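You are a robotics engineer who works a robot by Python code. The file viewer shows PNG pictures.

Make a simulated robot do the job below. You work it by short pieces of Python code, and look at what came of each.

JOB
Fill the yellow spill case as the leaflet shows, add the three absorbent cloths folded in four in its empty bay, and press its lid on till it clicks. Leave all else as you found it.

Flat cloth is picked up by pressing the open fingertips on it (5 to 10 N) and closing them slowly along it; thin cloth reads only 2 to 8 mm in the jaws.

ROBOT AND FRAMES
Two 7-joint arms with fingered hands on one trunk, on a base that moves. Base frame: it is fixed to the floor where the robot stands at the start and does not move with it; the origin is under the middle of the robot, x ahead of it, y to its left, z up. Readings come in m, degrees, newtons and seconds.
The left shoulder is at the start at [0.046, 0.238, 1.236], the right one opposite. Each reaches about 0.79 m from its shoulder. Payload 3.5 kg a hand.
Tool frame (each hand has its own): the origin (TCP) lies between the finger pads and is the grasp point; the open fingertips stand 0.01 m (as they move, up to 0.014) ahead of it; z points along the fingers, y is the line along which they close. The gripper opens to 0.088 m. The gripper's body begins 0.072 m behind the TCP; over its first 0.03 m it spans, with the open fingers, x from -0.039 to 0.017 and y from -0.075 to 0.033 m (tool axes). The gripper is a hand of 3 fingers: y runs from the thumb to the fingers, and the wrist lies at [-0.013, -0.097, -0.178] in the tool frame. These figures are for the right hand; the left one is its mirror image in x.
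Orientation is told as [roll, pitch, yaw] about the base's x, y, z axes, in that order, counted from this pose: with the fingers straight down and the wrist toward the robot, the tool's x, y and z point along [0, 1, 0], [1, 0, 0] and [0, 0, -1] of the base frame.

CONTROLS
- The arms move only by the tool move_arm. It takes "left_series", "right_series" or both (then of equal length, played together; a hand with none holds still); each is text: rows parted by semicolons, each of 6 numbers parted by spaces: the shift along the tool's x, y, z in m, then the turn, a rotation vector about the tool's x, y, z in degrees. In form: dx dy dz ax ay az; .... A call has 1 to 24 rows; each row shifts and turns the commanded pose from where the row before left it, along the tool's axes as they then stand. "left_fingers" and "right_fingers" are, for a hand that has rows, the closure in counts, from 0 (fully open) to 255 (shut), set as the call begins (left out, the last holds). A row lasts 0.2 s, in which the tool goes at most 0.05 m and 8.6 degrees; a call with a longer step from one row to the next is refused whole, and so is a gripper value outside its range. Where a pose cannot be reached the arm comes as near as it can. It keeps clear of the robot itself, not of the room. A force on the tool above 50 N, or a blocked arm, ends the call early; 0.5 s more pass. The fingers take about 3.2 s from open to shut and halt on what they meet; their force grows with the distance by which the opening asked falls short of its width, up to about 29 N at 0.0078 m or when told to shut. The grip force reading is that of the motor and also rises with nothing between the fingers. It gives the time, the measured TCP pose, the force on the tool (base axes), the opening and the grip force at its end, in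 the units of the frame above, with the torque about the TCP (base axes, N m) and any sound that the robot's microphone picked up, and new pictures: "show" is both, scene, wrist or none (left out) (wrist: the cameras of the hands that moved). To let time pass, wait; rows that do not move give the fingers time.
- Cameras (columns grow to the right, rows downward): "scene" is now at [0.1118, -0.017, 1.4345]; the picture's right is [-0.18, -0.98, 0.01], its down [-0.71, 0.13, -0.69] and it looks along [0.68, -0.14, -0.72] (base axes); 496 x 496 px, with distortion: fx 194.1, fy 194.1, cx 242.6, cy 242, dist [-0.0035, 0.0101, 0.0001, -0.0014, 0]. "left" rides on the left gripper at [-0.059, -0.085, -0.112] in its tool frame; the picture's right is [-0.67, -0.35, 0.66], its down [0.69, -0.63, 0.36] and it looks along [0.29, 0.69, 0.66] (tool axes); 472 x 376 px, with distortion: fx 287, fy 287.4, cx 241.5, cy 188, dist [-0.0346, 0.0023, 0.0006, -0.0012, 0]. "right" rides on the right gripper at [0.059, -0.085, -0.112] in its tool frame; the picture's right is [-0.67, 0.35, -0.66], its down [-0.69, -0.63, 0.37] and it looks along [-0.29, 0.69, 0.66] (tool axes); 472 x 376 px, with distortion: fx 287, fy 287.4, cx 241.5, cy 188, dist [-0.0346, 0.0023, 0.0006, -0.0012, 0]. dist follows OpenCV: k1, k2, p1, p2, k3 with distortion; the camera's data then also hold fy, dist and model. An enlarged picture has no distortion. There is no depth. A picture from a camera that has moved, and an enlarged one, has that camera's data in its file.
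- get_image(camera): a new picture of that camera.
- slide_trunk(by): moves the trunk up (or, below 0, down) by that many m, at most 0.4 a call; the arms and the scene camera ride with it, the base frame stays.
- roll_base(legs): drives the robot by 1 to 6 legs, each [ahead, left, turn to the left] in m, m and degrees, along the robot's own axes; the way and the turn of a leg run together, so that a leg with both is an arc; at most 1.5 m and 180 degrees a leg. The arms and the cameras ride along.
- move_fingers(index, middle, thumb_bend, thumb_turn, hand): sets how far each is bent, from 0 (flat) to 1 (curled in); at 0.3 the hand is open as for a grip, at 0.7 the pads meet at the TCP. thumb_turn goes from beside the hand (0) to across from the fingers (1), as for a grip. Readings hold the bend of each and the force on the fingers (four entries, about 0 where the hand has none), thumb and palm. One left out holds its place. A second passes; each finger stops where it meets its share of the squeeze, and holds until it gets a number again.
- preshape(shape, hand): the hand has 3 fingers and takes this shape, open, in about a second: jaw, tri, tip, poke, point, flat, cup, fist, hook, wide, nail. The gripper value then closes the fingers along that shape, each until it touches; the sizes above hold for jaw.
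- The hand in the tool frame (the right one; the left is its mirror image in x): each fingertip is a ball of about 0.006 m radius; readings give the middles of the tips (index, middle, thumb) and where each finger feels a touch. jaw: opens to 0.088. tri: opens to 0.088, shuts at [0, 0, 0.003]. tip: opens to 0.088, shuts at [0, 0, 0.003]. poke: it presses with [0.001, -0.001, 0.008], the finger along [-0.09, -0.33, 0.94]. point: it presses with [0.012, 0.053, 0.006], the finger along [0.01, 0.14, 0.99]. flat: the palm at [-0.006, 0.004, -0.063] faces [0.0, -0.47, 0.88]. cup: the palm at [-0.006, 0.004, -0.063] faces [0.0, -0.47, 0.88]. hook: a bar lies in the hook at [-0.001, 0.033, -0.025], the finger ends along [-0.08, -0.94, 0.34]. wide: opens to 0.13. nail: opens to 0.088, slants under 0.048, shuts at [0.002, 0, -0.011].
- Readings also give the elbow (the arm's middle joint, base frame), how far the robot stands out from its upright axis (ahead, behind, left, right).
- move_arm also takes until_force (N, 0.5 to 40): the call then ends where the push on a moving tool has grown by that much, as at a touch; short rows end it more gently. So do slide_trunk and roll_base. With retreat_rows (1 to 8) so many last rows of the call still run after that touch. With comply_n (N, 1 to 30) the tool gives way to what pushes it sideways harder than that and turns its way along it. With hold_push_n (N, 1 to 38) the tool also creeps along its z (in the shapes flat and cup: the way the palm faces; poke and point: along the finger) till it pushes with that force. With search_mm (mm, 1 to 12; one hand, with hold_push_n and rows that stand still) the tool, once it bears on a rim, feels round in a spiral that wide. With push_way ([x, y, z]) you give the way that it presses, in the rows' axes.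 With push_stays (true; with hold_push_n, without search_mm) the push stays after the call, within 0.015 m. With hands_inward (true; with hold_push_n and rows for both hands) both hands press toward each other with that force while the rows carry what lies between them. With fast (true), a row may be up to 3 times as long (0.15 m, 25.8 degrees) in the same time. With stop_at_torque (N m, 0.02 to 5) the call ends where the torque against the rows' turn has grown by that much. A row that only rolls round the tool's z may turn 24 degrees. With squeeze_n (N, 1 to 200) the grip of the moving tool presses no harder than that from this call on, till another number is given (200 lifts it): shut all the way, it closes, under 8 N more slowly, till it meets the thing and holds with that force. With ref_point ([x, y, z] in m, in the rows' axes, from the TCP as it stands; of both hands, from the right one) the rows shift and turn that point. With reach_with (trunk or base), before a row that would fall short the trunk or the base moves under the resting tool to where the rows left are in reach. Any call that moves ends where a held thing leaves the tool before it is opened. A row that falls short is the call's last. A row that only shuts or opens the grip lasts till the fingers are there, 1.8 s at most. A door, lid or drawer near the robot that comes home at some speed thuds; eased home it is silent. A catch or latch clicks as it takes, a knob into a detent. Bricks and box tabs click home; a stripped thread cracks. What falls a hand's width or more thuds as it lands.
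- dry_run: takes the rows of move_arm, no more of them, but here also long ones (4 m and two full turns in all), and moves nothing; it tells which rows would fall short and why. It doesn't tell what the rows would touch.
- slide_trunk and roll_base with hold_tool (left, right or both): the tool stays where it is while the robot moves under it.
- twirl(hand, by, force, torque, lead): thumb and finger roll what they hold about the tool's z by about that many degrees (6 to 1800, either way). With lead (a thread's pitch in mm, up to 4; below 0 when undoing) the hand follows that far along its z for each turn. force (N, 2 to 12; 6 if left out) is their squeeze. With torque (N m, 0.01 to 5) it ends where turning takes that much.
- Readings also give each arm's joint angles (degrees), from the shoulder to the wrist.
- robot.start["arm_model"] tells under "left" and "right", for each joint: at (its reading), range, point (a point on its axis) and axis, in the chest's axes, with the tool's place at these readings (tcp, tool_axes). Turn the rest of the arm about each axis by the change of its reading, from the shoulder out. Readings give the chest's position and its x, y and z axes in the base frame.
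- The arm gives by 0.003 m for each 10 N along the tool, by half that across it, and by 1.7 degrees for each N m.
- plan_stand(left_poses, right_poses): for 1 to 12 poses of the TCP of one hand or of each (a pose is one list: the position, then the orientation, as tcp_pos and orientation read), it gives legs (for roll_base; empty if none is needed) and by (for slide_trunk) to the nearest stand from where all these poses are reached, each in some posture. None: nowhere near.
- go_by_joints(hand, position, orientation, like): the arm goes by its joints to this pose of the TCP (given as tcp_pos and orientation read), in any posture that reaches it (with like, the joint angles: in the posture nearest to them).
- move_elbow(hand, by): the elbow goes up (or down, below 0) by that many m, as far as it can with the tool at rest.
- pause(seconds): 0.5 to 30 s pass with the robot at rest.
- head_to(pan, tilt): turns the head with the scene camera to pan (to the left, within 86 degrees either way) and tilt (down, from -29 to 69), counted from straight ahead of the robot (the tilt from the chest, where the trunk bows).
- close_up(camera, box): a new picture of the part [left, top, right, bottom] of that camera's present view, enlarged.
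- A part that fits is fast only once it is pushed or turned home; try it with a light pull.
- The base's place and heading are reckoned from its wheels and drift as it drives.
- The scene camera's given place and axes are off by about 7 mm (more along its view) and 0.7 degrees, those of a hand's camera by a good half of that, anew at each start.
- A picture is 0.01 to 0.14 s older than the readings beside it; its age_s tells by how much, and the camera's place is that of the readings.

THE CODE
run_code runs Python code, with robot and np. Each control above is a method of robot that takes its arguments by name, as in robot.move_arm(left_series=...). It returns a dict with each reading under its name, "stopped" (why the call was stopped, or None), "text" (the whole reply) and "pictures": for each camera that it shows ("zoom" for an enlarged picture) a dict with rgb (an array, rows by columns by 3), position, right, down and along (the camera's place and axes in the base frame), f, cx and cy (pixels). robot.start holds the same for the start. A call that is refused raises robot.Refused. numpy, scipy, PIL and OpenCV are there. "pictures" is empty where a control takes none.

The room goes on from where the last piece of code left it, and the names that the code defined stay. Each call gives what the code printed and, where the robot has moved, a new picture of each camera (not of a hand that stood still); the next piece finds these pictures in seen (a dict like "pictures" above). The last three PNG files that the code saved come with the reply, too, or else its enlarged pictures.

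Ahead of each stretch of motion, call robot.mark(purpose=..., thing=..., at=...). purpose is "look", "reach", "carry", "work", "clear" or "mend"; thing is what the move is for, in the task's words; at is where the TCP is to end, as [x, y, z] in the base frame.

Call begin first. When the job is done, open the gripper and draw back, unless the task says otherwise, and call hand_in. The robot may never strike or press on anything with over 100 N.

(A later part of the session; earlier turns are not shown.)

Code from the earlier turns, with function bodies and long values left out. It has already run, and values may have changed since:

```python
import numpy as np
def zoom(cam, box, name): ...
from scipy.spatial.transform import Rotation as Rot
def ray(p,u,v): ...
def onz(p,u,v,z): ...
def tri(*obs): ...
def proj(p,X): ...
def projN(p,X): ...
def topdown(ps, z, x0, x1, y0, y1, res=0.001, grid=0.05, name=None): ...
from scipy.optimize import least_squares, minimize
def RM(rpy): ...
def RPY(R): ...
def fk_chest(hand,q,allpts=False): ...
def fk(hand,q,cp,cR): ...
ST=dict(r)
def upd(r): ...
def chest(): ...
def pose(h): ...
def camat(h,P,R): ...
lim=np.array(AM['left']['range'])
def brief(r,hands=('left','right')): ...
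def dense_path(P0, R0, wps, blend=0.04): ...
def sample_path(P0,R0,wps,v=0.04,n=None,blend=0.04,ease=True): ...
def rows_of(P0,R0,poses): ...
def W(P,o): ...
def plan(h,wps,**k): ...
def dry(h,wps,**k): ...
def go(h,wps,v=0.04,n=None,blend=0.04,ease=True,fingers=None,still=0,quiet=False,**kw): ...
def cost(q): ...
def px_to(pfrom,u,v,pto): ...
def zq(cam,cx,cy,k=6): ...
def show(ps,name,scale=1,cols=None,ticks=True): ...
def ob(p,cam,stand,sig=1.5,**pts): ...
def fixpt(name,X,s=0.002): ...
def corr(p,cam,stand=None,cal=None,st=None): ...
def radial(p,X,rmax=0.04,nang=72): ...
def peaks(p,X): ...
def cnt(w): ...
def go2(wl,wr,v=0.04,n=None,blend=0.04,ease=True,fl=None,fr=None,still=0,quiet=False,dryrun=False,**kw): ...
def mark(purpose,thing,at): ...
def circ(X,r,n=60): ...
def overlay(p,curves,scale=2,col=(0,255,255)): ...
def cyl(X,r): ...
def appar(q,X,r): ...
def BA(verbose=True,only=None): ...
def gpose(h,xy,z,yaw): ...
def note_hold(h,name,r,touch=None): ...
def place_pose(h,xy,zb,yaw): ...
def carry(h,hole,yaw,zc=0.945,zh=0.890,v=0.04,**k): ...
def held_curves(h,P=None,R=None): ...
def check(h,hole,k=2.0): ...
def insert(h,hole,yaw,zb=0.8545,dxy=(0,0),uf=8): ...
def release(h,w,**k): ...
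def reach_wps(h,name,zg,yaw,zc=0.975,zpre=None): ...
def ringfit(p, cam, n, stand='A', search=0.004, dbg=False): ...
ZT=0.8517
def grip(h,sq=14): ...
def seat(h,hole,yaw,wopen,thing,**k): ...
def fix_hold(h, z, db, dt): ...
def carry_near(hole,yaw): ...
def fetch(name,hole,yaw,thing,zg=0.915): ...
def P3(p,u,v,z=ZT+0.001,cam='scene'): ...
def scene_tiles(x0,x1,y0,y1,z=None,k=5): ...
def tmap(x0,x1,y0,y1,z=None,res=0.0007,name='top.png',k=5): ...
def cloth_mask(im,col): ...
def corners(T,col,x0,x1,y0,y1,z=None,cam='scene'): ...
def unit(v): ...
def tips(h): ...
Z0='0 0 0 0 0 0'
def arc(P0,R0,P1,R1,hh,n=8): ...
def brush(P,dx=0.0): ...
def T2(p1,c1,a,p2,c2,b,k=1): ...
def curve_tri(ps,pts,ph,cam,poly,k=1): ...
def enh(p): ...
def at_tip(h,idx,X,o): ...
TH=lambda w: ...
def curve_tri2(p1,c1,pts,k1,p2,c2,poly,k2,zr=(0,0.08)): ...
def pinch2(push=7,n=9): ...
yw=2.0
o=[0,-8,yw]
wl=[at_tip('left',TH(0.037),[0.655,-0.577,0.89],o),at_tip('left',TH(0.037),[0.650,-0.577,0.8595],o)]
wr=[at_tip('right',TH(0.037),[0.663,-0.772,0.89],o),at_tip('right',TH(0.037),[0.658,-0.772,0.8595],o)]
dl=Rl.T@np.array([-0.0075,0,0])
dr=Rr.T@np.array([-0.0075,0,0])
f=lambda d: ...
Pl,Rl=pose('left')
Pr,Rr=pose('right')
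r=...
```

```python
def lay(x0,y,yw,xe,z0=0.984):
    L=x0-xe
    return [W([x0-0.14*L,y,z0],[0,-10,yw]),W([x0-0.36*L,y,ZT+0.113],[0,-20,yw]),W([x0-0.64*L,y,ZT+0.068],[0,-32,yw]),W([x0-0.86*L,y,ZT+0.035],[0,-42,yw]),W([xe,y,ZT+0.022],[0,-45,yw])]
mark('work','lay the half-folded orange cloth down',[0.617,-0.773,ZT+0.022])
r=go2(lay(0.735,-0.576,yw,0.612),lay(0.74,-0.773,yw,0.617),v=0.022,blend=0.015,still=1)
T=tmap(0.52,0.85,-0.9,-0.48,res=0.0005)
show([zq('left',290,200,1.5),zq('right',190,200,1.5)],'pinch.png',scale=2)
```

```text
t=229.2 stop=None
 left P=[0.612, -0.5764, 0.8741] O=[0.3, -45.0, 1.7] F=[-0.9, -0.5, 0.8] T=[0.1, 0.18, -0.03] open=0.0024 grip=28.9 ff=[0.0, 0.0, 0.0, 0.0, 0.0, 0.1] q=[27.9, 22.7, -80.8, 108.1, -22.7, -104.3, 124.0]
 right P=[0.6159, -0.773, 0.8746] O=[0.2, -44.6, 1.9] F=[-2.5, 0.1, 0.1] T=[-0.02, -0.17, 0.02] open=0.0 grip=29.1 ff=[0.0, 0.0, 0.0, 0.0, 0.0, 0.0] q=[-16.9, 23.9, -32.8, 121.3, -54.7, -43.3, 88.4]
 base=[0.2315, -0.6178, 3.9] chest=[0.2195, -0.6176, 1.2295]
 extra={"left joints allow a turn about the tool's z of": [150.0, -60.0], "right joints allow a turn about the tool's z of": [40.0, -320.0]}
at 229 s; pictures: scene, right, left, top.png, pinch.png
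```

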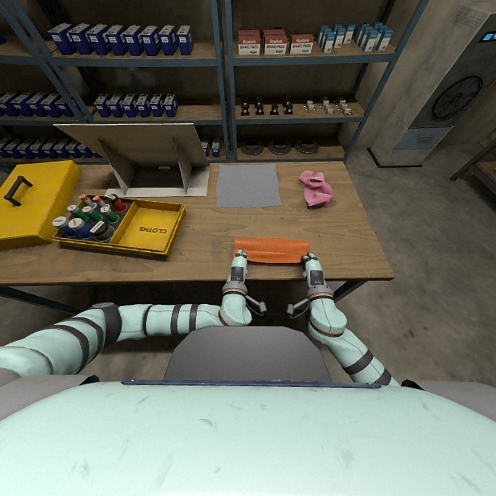

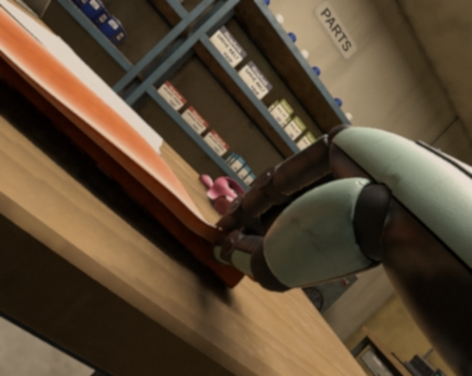

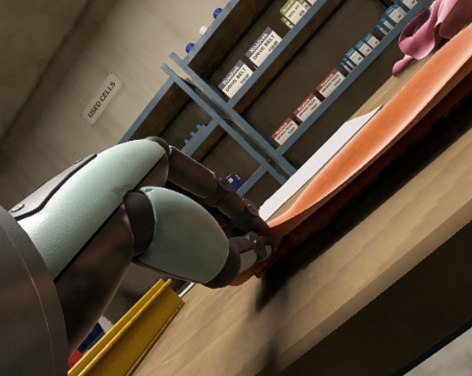

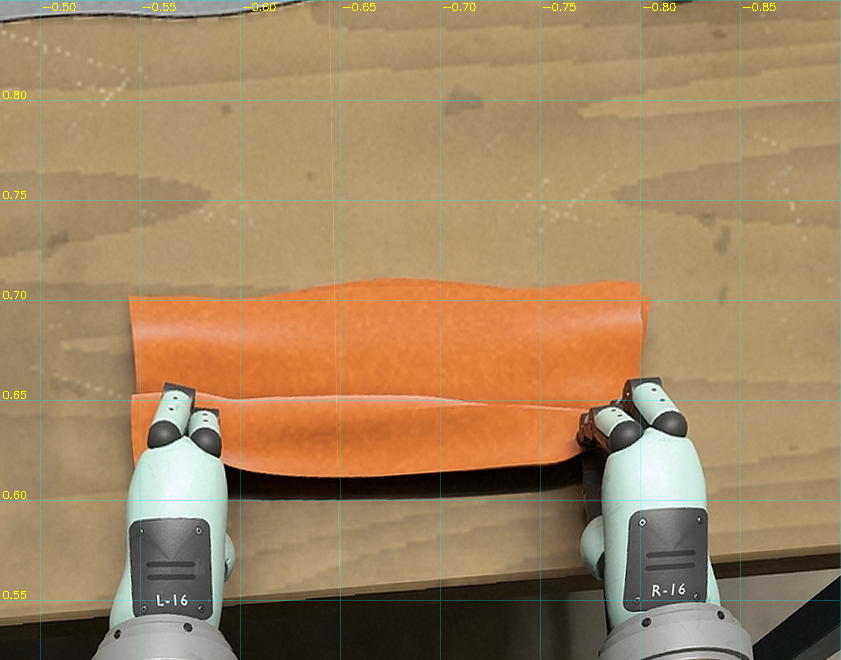

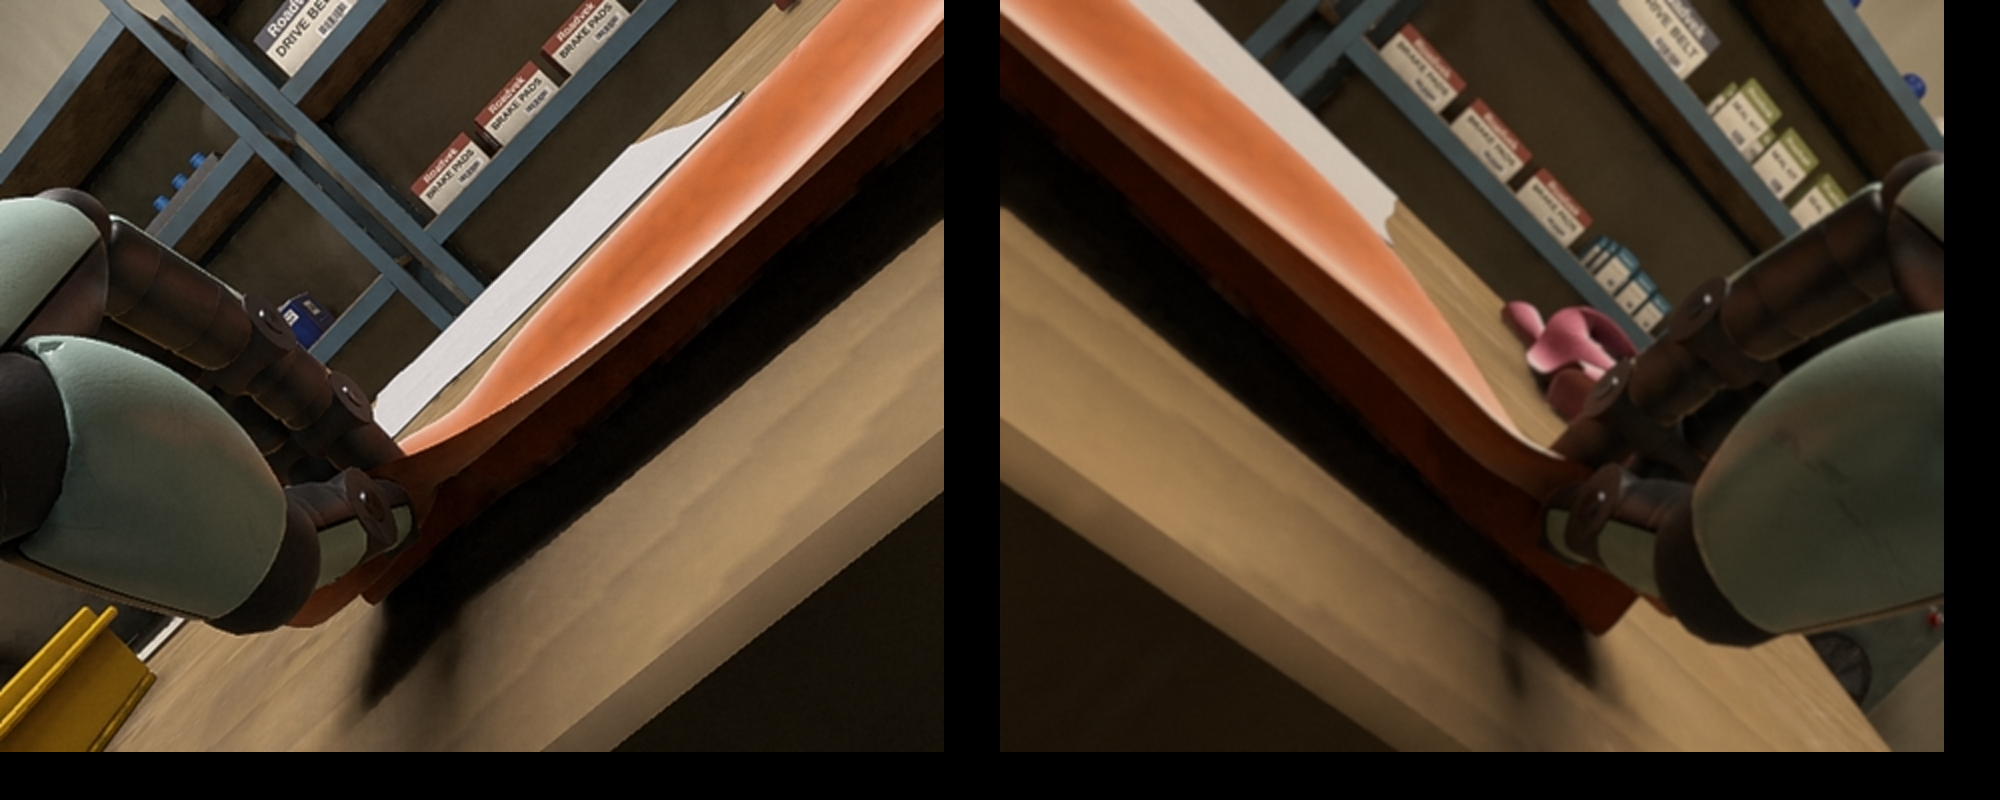

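```python
Pl,Rl=pose('left');Pr,Rr=pose('right')
r=go2([(Pl+[-0.026,0,-0.002],Rl)],[(Pr+[-0.024,0,-0.002],Rr)],n=4,quiet=True)
T=tmap(0.52,0.85,-0.9,-0.48,res=0.0005,name='z1.png')
Pl,Rl=pose('left');Pr,Rr=pose('right')
mark('clear','orange cloth',Pr+[-0.04,-0.03,0.03])
r=go2([(Pl+[-0.002,0,0.004],Rl)],[(Pr+[-0.002,0,0.004],Rr)],n=3,ease=False,fl=cnt(0.022),fr=cnt(0.022),quiet=True)
r=go2([(Pl+[-0.035,0,0.008],Rl),W([0.55,-0.55,0.915],[0,-35,yw])],[(Pr+[-0.03,0,0.008],Rr),W([0.575,-0.85,0.905],[0,-35,yw])],v=0.025,blend=0.01,still=2)
T=tmap(0.52,0.85,-0.9,-0.48,res=0.0005)
show([zq('left',310,150,1.3),zq('right',170,150,1.3)],'pinch.png',scale=2)
```

```text
t=233.8 stop=None
 left P=[0.5506, -0.5504, 0.9147] O=[-0.3, -35.3, 2.2] F=[-1.6, -0.1, 0.6] T=[0.16, 0.04, -0.04] open=0.0211 grip=0.1 ff=[0.1, 0.1, 0.1, 0.0, 0.1, 0.0] q=[20.8, 27.7, -77.8, 129.1, -12.8, -113.2, 114.2]
 right P=[0.5747, -0.8504, 0.9055] O=[-0.4, -35.4, 2.2] F=[-2.6, 0.5, 0.5] T=[-0.07, -0.17, -0.16] open=0.0241 grip=0.1 ff=[0.0, 0.1, 0.1, 0.0, 0.0, 0.0] q=[-25.7, 40.6, -23.7, 137.2, -27.4, -48.5, 79.5]
 base=[0.2315, -0.6178, 3.9] chest=[0.219, -0.6178, 1.23]
 extra={'left_mean force': [-1.58, -0.14, 0.53], 'right_mean force': [-2.64, 0.21, 0.7], "left joints allow a turn about the tool's z of": [160.0, -50.0], "right joints allow a turn about the tool's z of": [60.0, -130.0]}
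at 234 s; pictures: scene, right, left, z1.png, top.png, pinch.png
```

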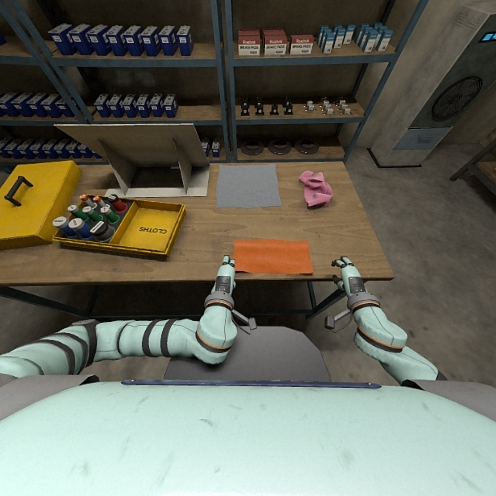

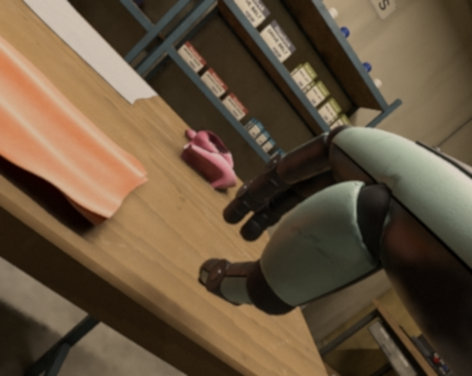

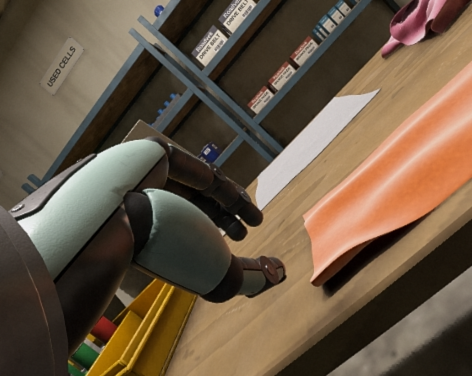

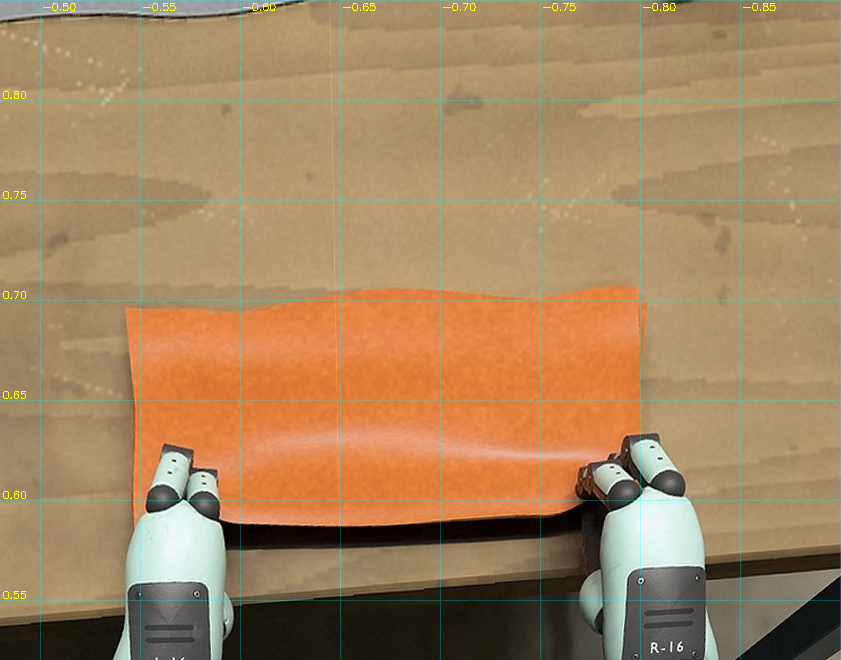

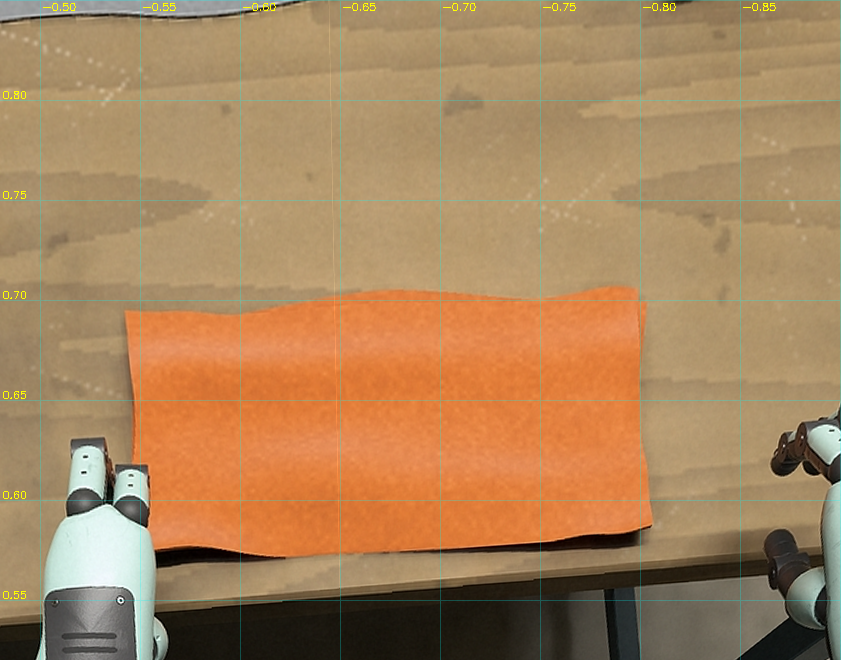

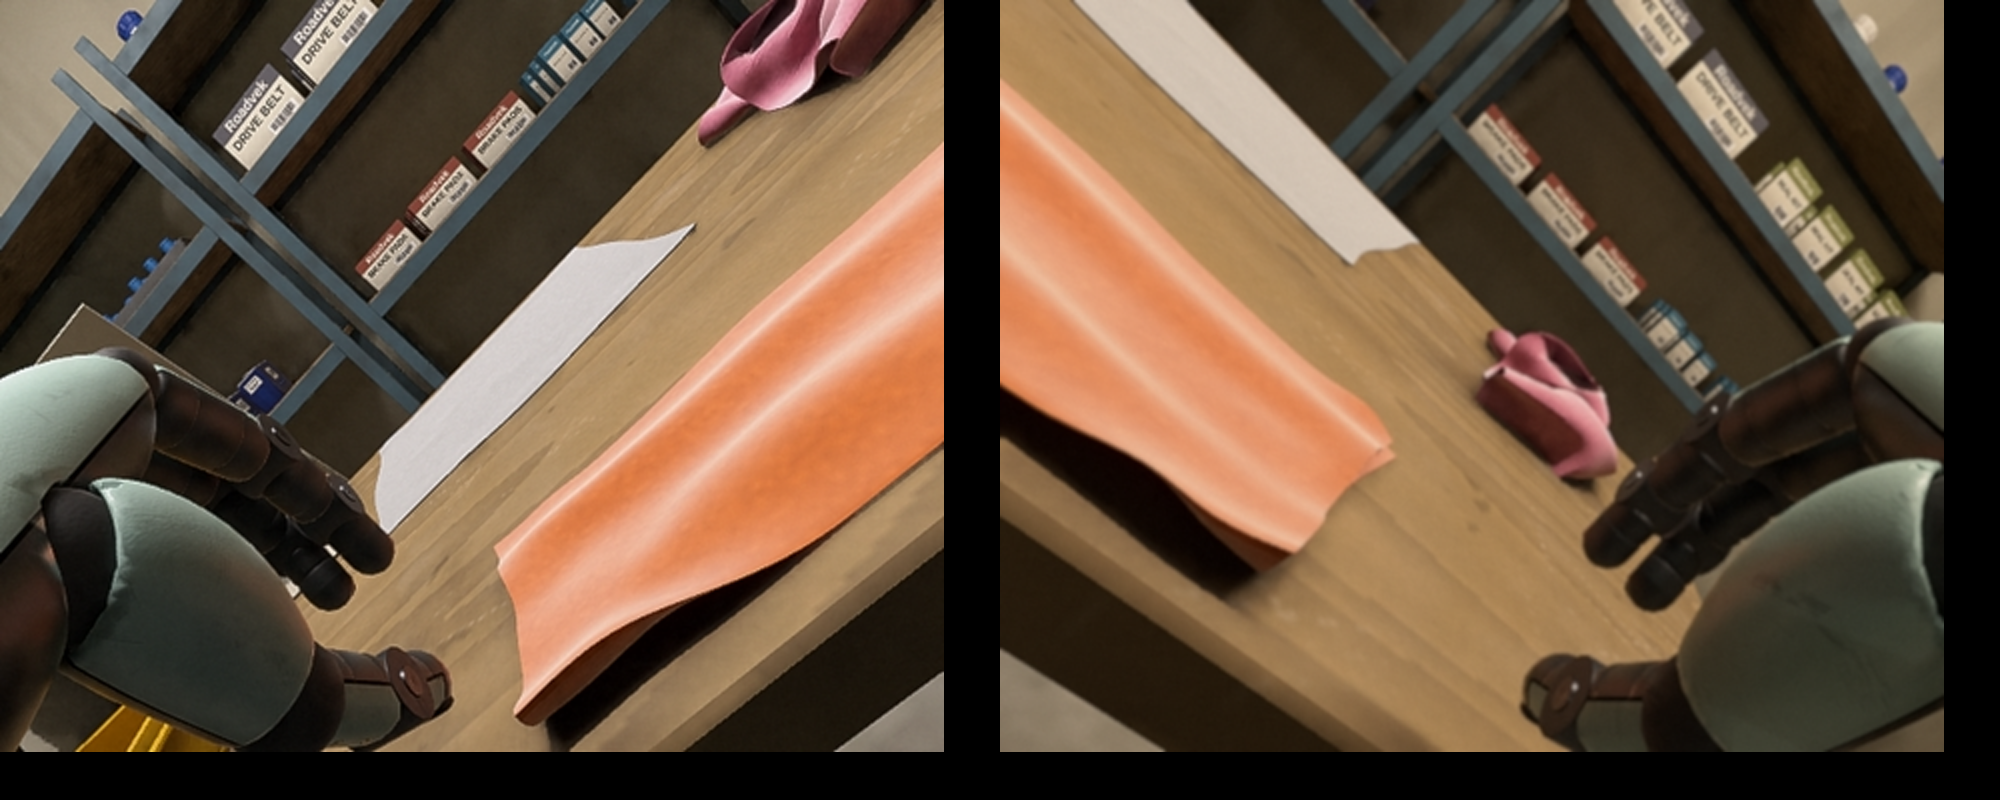

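```python
CO=corners(T,'orange',0.55,0.75,-0.86,-0.5)
c=np.array([0.639,-0.674]); ys=-88
mark('reach','middle of the half-folded orange cloth',[*c,0.862])
w=[W([0.59,-0.60,0.92],[0,-15,-35]),W([*c,0.90],[0,0,ys]),W([*c,0.866],[0,0,ys])]
d=dry('left',w,blend=0.015)
if 'every row is in reach' in d['text']:
    r=go('left',w,blend=0.015,fingers=cnt(0.04),quiet=True)
    mark('work','fold the orange cloth in four',[*c,0.862])
    r=upd(robot.move_arm(left_series=';'.join([Z0]*4),hold_push_n=9)); brief(r,('left',)); print(tips('left'))
    r=upd(robot.move_arm(left_series=';'.join([Z0]*4),hold_push_n=9,left_fingers=cnt(0.018))); brief(r,('left',)); print(tips('left'))
    T=tmap(0.52,0.85,-0.9,-0.48,res=0.0005)
    show([zq('left',290,230,1.5),zq('right',110,170,2)],'pinch.png',scale=2)
```

```text
orange {'NL': [0.576, -0.5575], 'NR': [0.588, -0.8055], 'FR': [0.7055, -0.798], 'FL': [0.6945, -0.5425]} area 0.03146
17 rows every row is in reach
left fingertips at the last pose, as now bent (base frame): [[0.634, -0.691, 0.863], [0.648, -0.69, 0.863], [0.638, -0.656, 0.863]]
t=238.7 stop=None
 left P=[0.6391, -0.6745, 0.8608] O=[-0.3, -0.1, -87.8] F=[-0.8, 1.6, 9.3] T=[-0.02, 0.07, 0.08] open=0.0393 grip=0.1 ff=[0.0, 0.0, 0.0, 0.0, 0.1, 0.1] q=[82.2, 22.9, -100.2, 82.9, 109.0, -29.4, -18.8]
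 base=[0.2315, -0.6178, 3.9] chest=[0.219, -0.6179, 1.2302]
 extra={'left_mean force': [-1.11, 1.28, 4.3], 'right_mean force': [-3.08, 0.72, 0.44], "left joints allow a turn about the tool's z of": [80.0, 0.0]}
[[ 0.6352 -0.6993  0.8579]
 [ 0.6486 -0.6994  0.8587]
 [ 0.6375 -0.6475  0.8584]]
t=241.0 stop=None
 left P=[0.639, -0.6752, 0.8601] O=[-0.3, -0.2, -87.8] F=[-0.5, -0.1, 11.0] T=[-0.11, 0.03, 0.01] open=0.0113 grip=0.8 ff=[0.0, 0.1, 0.0, 0.0, 0.1, 0.1] q=[81.9, 22.9, -100.1, 82.8, 108.9, -29.3, -18.9]
 base=[0.2315, -0.6178, 3.9] chest=[0.2192, -0.6183, 1.2301]
 extra={'left_mean force': [-0.33, -0.24, 10.72], 'right_mean force': [-3.0, 0.58, 0.47], "left joints allow a turn about the tool's z of": [80.0, 0.0]}
[[ 0.6346 -0.6844  0.8572]
 [ 0.6487 -0.6851  0.857 ]
 [ 0.6377 -0.667   0.8591]]
at 241 s; pictures: scene, left, top.png, pinch.png
```

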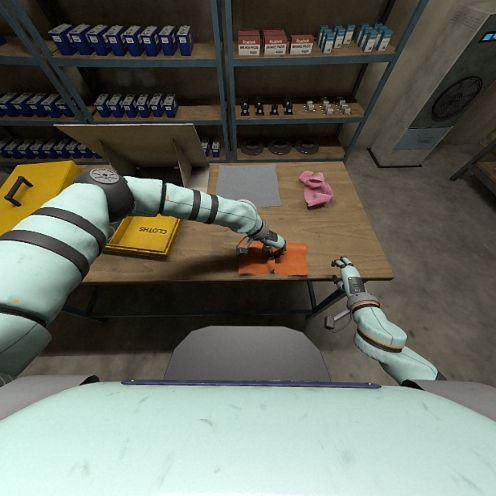

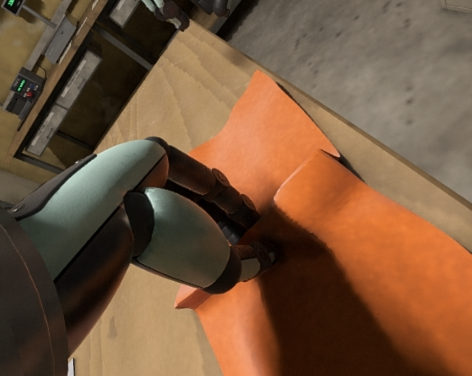

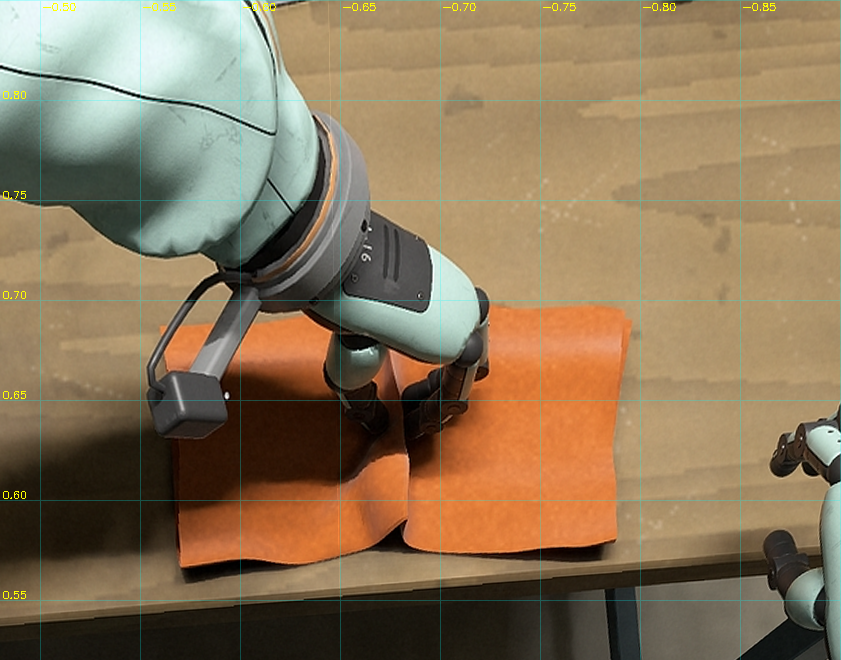

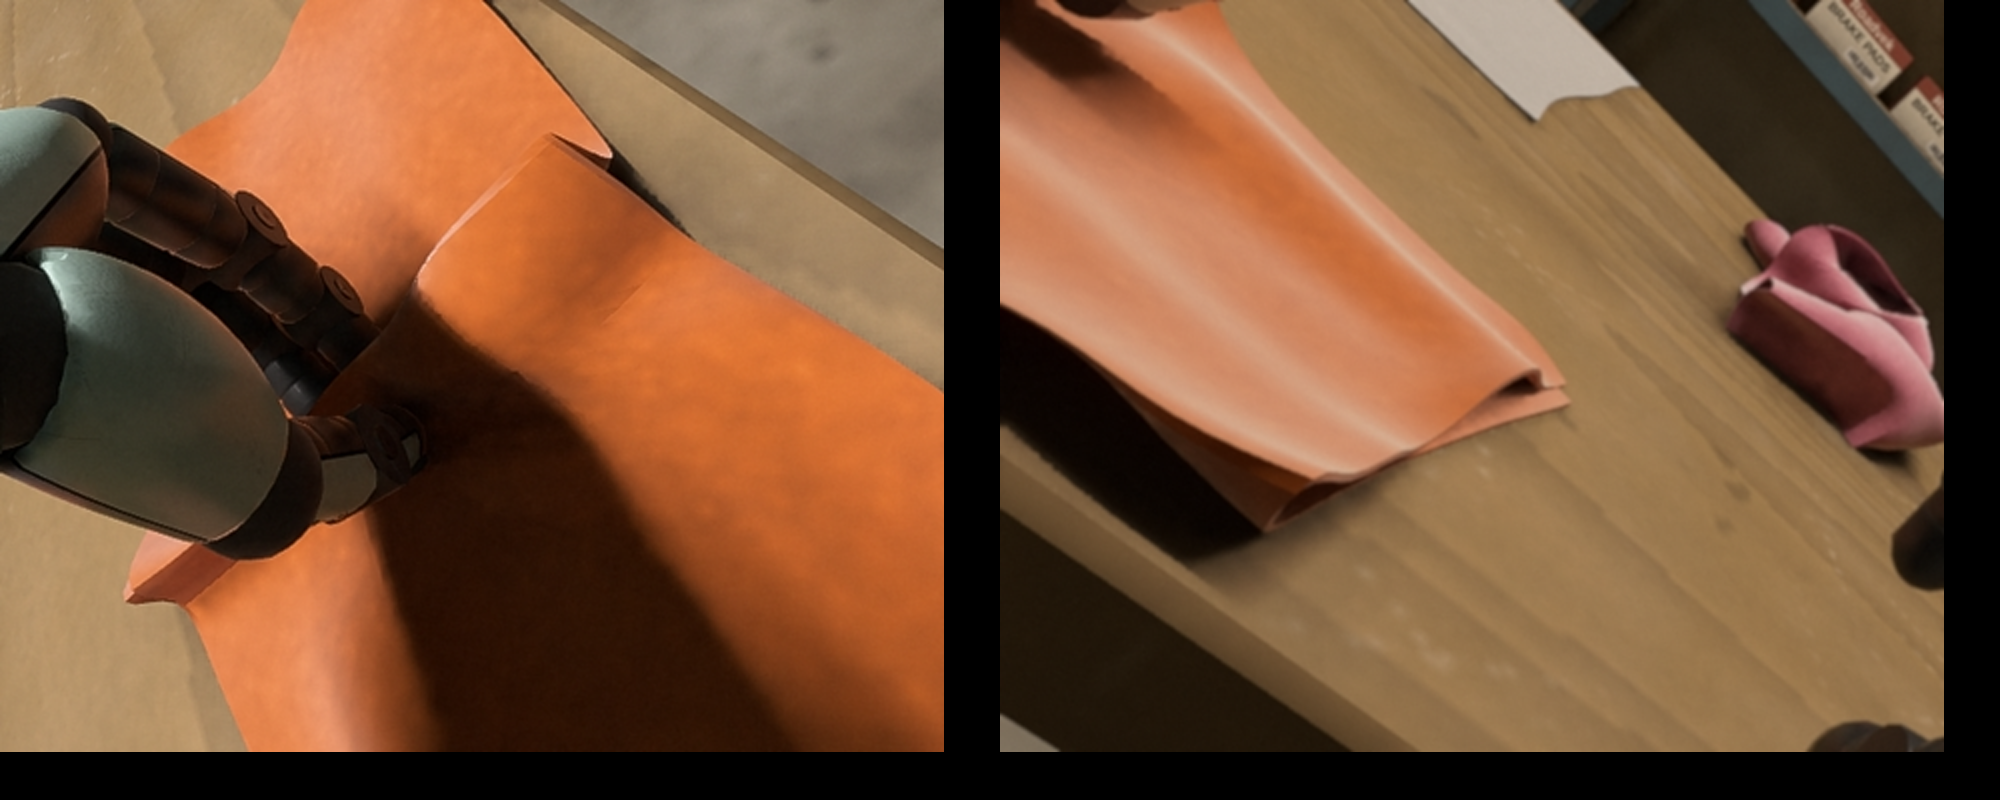

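```python
r=upd(robot.move_arm(left_series=';'.join([Z0]*5),hold_push_n=7,left_fingers=255,squeeze_n=200)); brief(r,('left',))
r=go('left',[W([*c,0.90],[0,0,ys])],v=0.015)
show([zq('scene',272,250,6),zq('right',90,110,2)],'z1.png',scale=1.6)
if r['left_grip_force']>20:
    r=go('left',[W([c[0]+0.005,c[1],1.0],[0,0,ys])],v=0.025,still=2)
    show([zq('scene',272,240,5),robot.get_image(camera='right')['pictures']['right'],robot.get_image(camera='left')['pictures']['left']],'pinch.png',scale=1.2)
```

```text
t=242.7 stop=None
 left P=[0.639, -0.6746, 0.8605] O=[-0.3, -0.2, -87.8] F=[-0.7, -0.2, 8.0] T=[0.05, -0.1, -0.05] open=0.0031 grip=29.1 ff=[0.1, 0.0, 0.1, 0.0, 0.0, 0.1] q=[82.0, 23.0, -100.1, 83.0, 108.9, -29.4, -18.8]
 base=[0.2315, -0.6178, 3.9] chest=[0.2195, -0.6181, 1.2301]
 extra={'left_mean force': [-1.13, 0.44, 6.91], 'right_mean force': [-2.97, 0.69, 0.39], "left joints allow a turn about the tool's z of": [80.0, 0.0]}
t=244.1 stop=None
 left P=[0.639, -0.6735, 0.897] O=[0.2, 0.4, -88.2] F=[-1.6, 0.8, -0.3] T=[-0.23, -0.1, -0.08] open=0.002 grip=28.9 ff=[0.0, 0.0, 0.1, 0.1, 0.0, 0.0] q=[86.8, 25.8, -99.7, 88.1, 108.9, -31.1, -14.1]
 base=[0.2315, -0.6178, 3.9] chest=[0.2203, -0.6182, 1.2301]
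 extra={"left joints allow a turn about the tool's z of": [90.0, 0.0]}
t=245.9 stop=None
 left P=[0.6439, -0.6734, 1.0002] O=[-0.3, -0.1, -88.2] F=[-1.2, -0.3, -1.0] T=[-0.04, -0.02, 0.02] open=0.0018 grip=29.2 ff=[0.0, 0.0, 0.0, 0.1, 0.1, 0.0] q=[96.9, 32.5, -94.6, 94.9, 119.8, -38.8, -11.1]
 base=[0.2315, -0.6178, 3.9] chest=[0.2205, -0.6182, 1.23]
 extra={'left_mean force': [-0.97, 0.12, -0.81], 'right_mean force': [-2.18, 0.15, 0.01], "left joints allow a turn about the tool's z of": [100.0, -10.0]}
at 246 s; pictures: scene, left, z1.png, pinch.png
```

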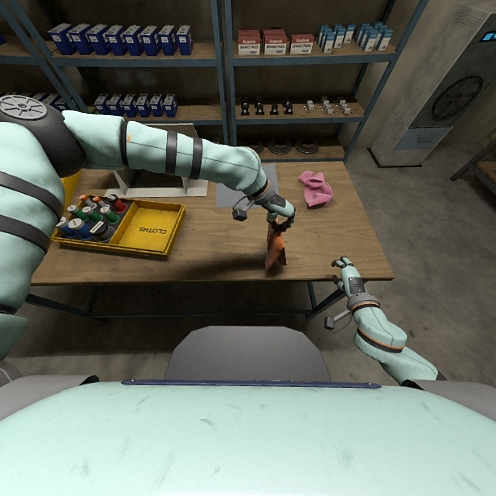

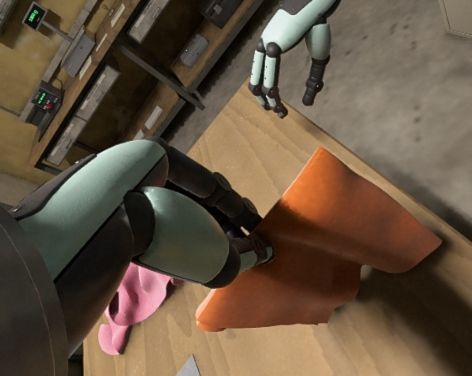

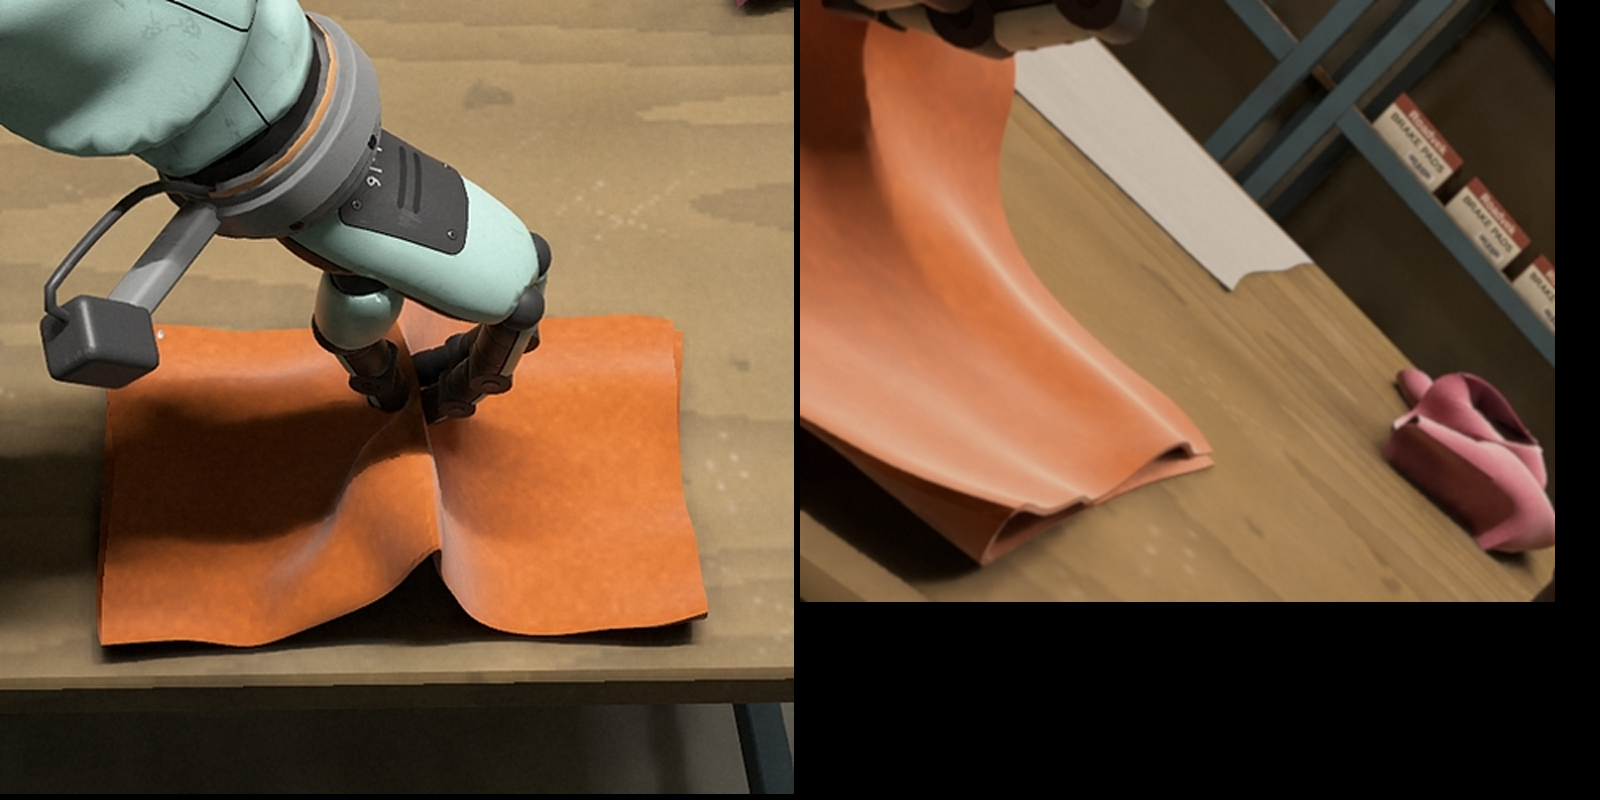

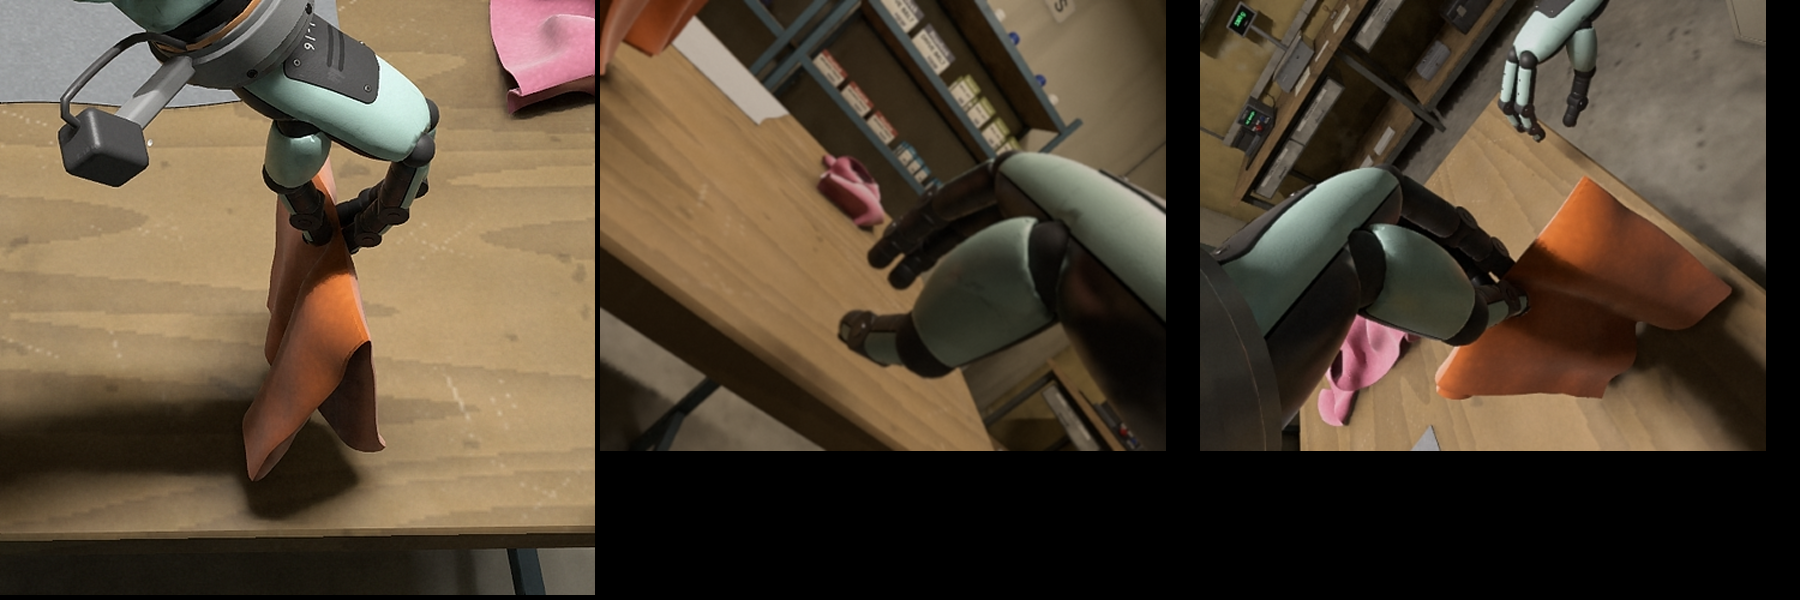

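```python
Zc=zq('scene',150,225,5); show([Zc],'z1.png',scale=2)
def bay_path(cx=0.713,dz=0.0,yend=-0.19,ya=-93.6,p=-15):
    e=np.array([-np.sin(np.radians(-3.6)),np.cos(np.radians(-3.6))]); o=np.array([cx,-0.244])
    f=lambda y,z,pp,yy=ya: W([*(o+e*(y+0.244)),z],[0,pp,yy])
    return [f(-0.45,1.0,0),f(-0.34,0.987,-3),f(-0.29,0.957+dz*0.3,-8),f(-0.24,0.925+dz*0.7,-12),f(yend,0.897+dz,p)]
w=bay_path(); d=dry('left',w,v=0.03,blend=0.02)
cp,cR=chest()
def ik(h,P,R,q0=None,cp_=None):
    cp,cR=chest(); cp=cp if cp_ is None else cp_; q0=np.array(ST[h+'_joint angles']) if q0 is None else q0
    def res(q):
        p,r_=fk_chest(h,q); return np.r_[(cR@p+cp-P)*100,Rot.from_matrix((cR@r_).T@R).as_rotvec()*20,(q-q0)*0.002]
    s=least_squares(res,np.clip(q0,lim[:,0]+1,lim[:,1]-1),bounds=(lim[:,0],lim[:,1])); return s.x,np.linalg.norm(s.fun[:6])
q=None
for P,R in w:
    q,e=ik('left',P,R,q); print(P,q.round(),round(e,3),fk('left',q,cp,cR)[2][3])
```

```text
20 rows left hand would fall short: row 19, 20 (row 19: the arm is stretched; short by 0.012 m and 1.0 degrees; the last pose is in reach with the trunk moved by -0.15 m; with reach_with the robot looks for a place from which the rows are in reach)
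left fingertips at the last pose, as now bent (base frame): [[0.709, -0.197, 0.896], [0.723, -0.197, 0.895], [0.714, -0.185, 0.894]]
[ 0.7001 -0.4496  1.    ] [ 81.  58. -83.  88. 144. -65. -48.] 0.001 [ 0.4957 -0.1859  1.2461]
[ 0.707  -0.3398  0.987 ] [ 73.  65. -78.  78. 156. -78. -63.] 0.001 [ 0.4612 -0.1508  1.2318]
[ 0.7101 -0.2899  0.957 ] [ 65.  63. -73.  65. 164. -88. -72.] 0.001 [ 0.4554 -0.1492  1.2004]
[ 0.7133 -0.24    0.925 ] [  57.   55.  -57.   43.  164. -107.  -73.] 0.002 [ 0.4632 -0.1698  1.1527]
[ 0.7164 -0.1901  0.897 ] [  61.   44.  -50.   11.  164. -124.  -81.] 1.417 [ 0.4972 -0.2154  1.1422]
at 248 s; pictures: scene, z1.png
```

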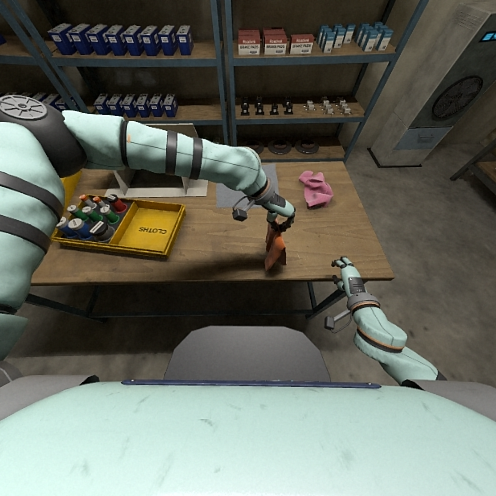

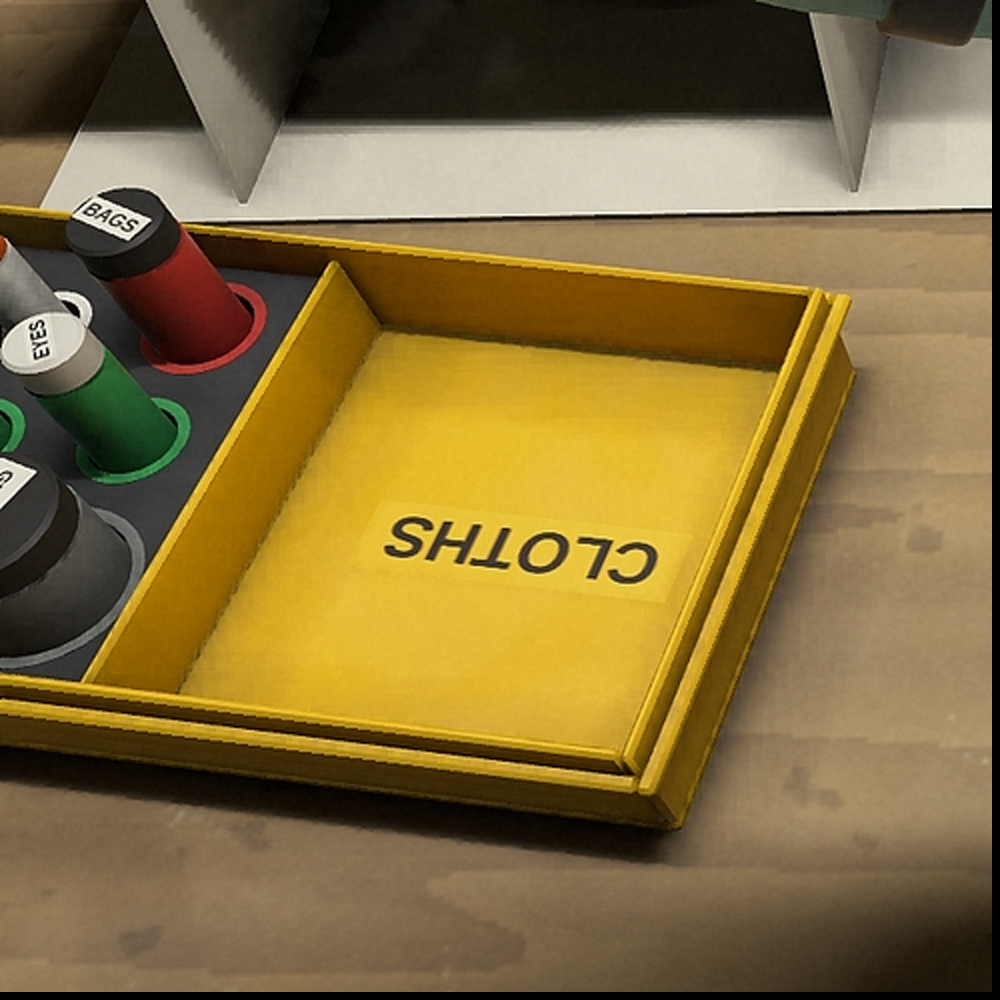

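```python
qc=corr(Zc,'scene')
print('FR',onz(qc,818/2,290/2,0.9),'NR',onz(qc,626/2,760/2,0.9),'div far',onz(qc,334/2,264/2,0.8905))
for dy in (0.12,0.18,0.24):
    cp2=cp+np.array([-0.098*dy,dy,0]); q=None; print(dy)
    for P,R in w[1:]:
        q,e=ik('left',P,R,q,cp2); print('  ',q.round(),round(e,3))
```

```text
FR [ 0.8022 -0.3456  0.9   ] NR [ 0.6046 -0.3331  0.9   ] div far [ 0.8116 -0.1552  0.8905]
0.12
   [ 77.  54. -80.  81. 146. -67. -51.] 0.002
   [ 69.  55. -75.  74. 153. -72. -63.] 0.0
   [ 63.  54. -72.  62. 161. -81. -72.] 0.001
   [ 58.  49. -62.  44. 164. -97. -77.] 0.002
0.18
   [ 80.  46. -80.  79. 142. -64. -46.] 0.002
   [ 72.  49. -76.  75. 148. -67. -58.] 0.0
   [ 65.  50. -72.  66. 155. -74. -68.] 0.001
   [ 61.  48. -69.  53. 162. -85. -76.] 0.001
0.24
   [ 83.  37. -81.  74. 140. -61. -42.] 0.002
   [ 74.  42. -76.  73. 144. -63. -53.] 0.0
   [ 67.  44. -72.  67. 150. -69. -64.] 0.0
   [ 62.  43. -68.  57. 156. -77. -72.] 0.001
at 248 s; pictures: none, as the robot has not moved
```

```python
mark('carry','folded orange cloth',[0.714,-0.19,0.897])
r=upd(robot.roll_base(legs=[[-0.003,0.13,0]])); r=upd(robot.pause(seconds=0.5)); brief(r)
Zc=zq('scene',188,225,5); show([Zc],'z1.png',scale=2)
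w=bay_path(); d=dry('left',w,v=0.03,blend=0.02)
```

```text
t=250.7 stop=None
 left P=[0.6329, -0.5425, 0.9998] O=[-0.3, -0.1, -87.9] F=[-1.3, 1.2, 0.7] T=[0.02, 0.02, 0.06] open=0.0015 grip=28.7 ff=[0.0, 0.0, 0.0, 0.0, 0.0, 0.0] q=[96.9, 32.4, -94.6, 94.7, 119.8, -38.8, -11.2]
 right P=[0.5647, -0.719, 0.9053] O=[-0.4, -35.4, 2.5] F=[-3.2, 0.8, 0.3] T=[-0.21, -0.37, -0.05] open=0.0241 grip=0.1 ff=[0.1, 0.1, 0.0, 0.0, 0.1, 0.0] q=[-25.8, 40.4, -23.8, 137.3, -27.7, -48.6, 79.4]
 base=[0.2185, -0.4872, 3.9] chest=[0.2091, -0.4887, 1.23]
 extra={'left_mean force': [-1.12, 0.85, 0.31], 'right_mean force': [-2.73, 0.79, 0.25]}
16 rows every row is in reach
left fingertips at the last pose, as now bent (base frame): [[0.711, -0.197, 0.896], [0.725, -0.197, 0.895], [0.715, -0.185, 0.894]]
at 252 s; pictures: scene, right, left, z1.png
```

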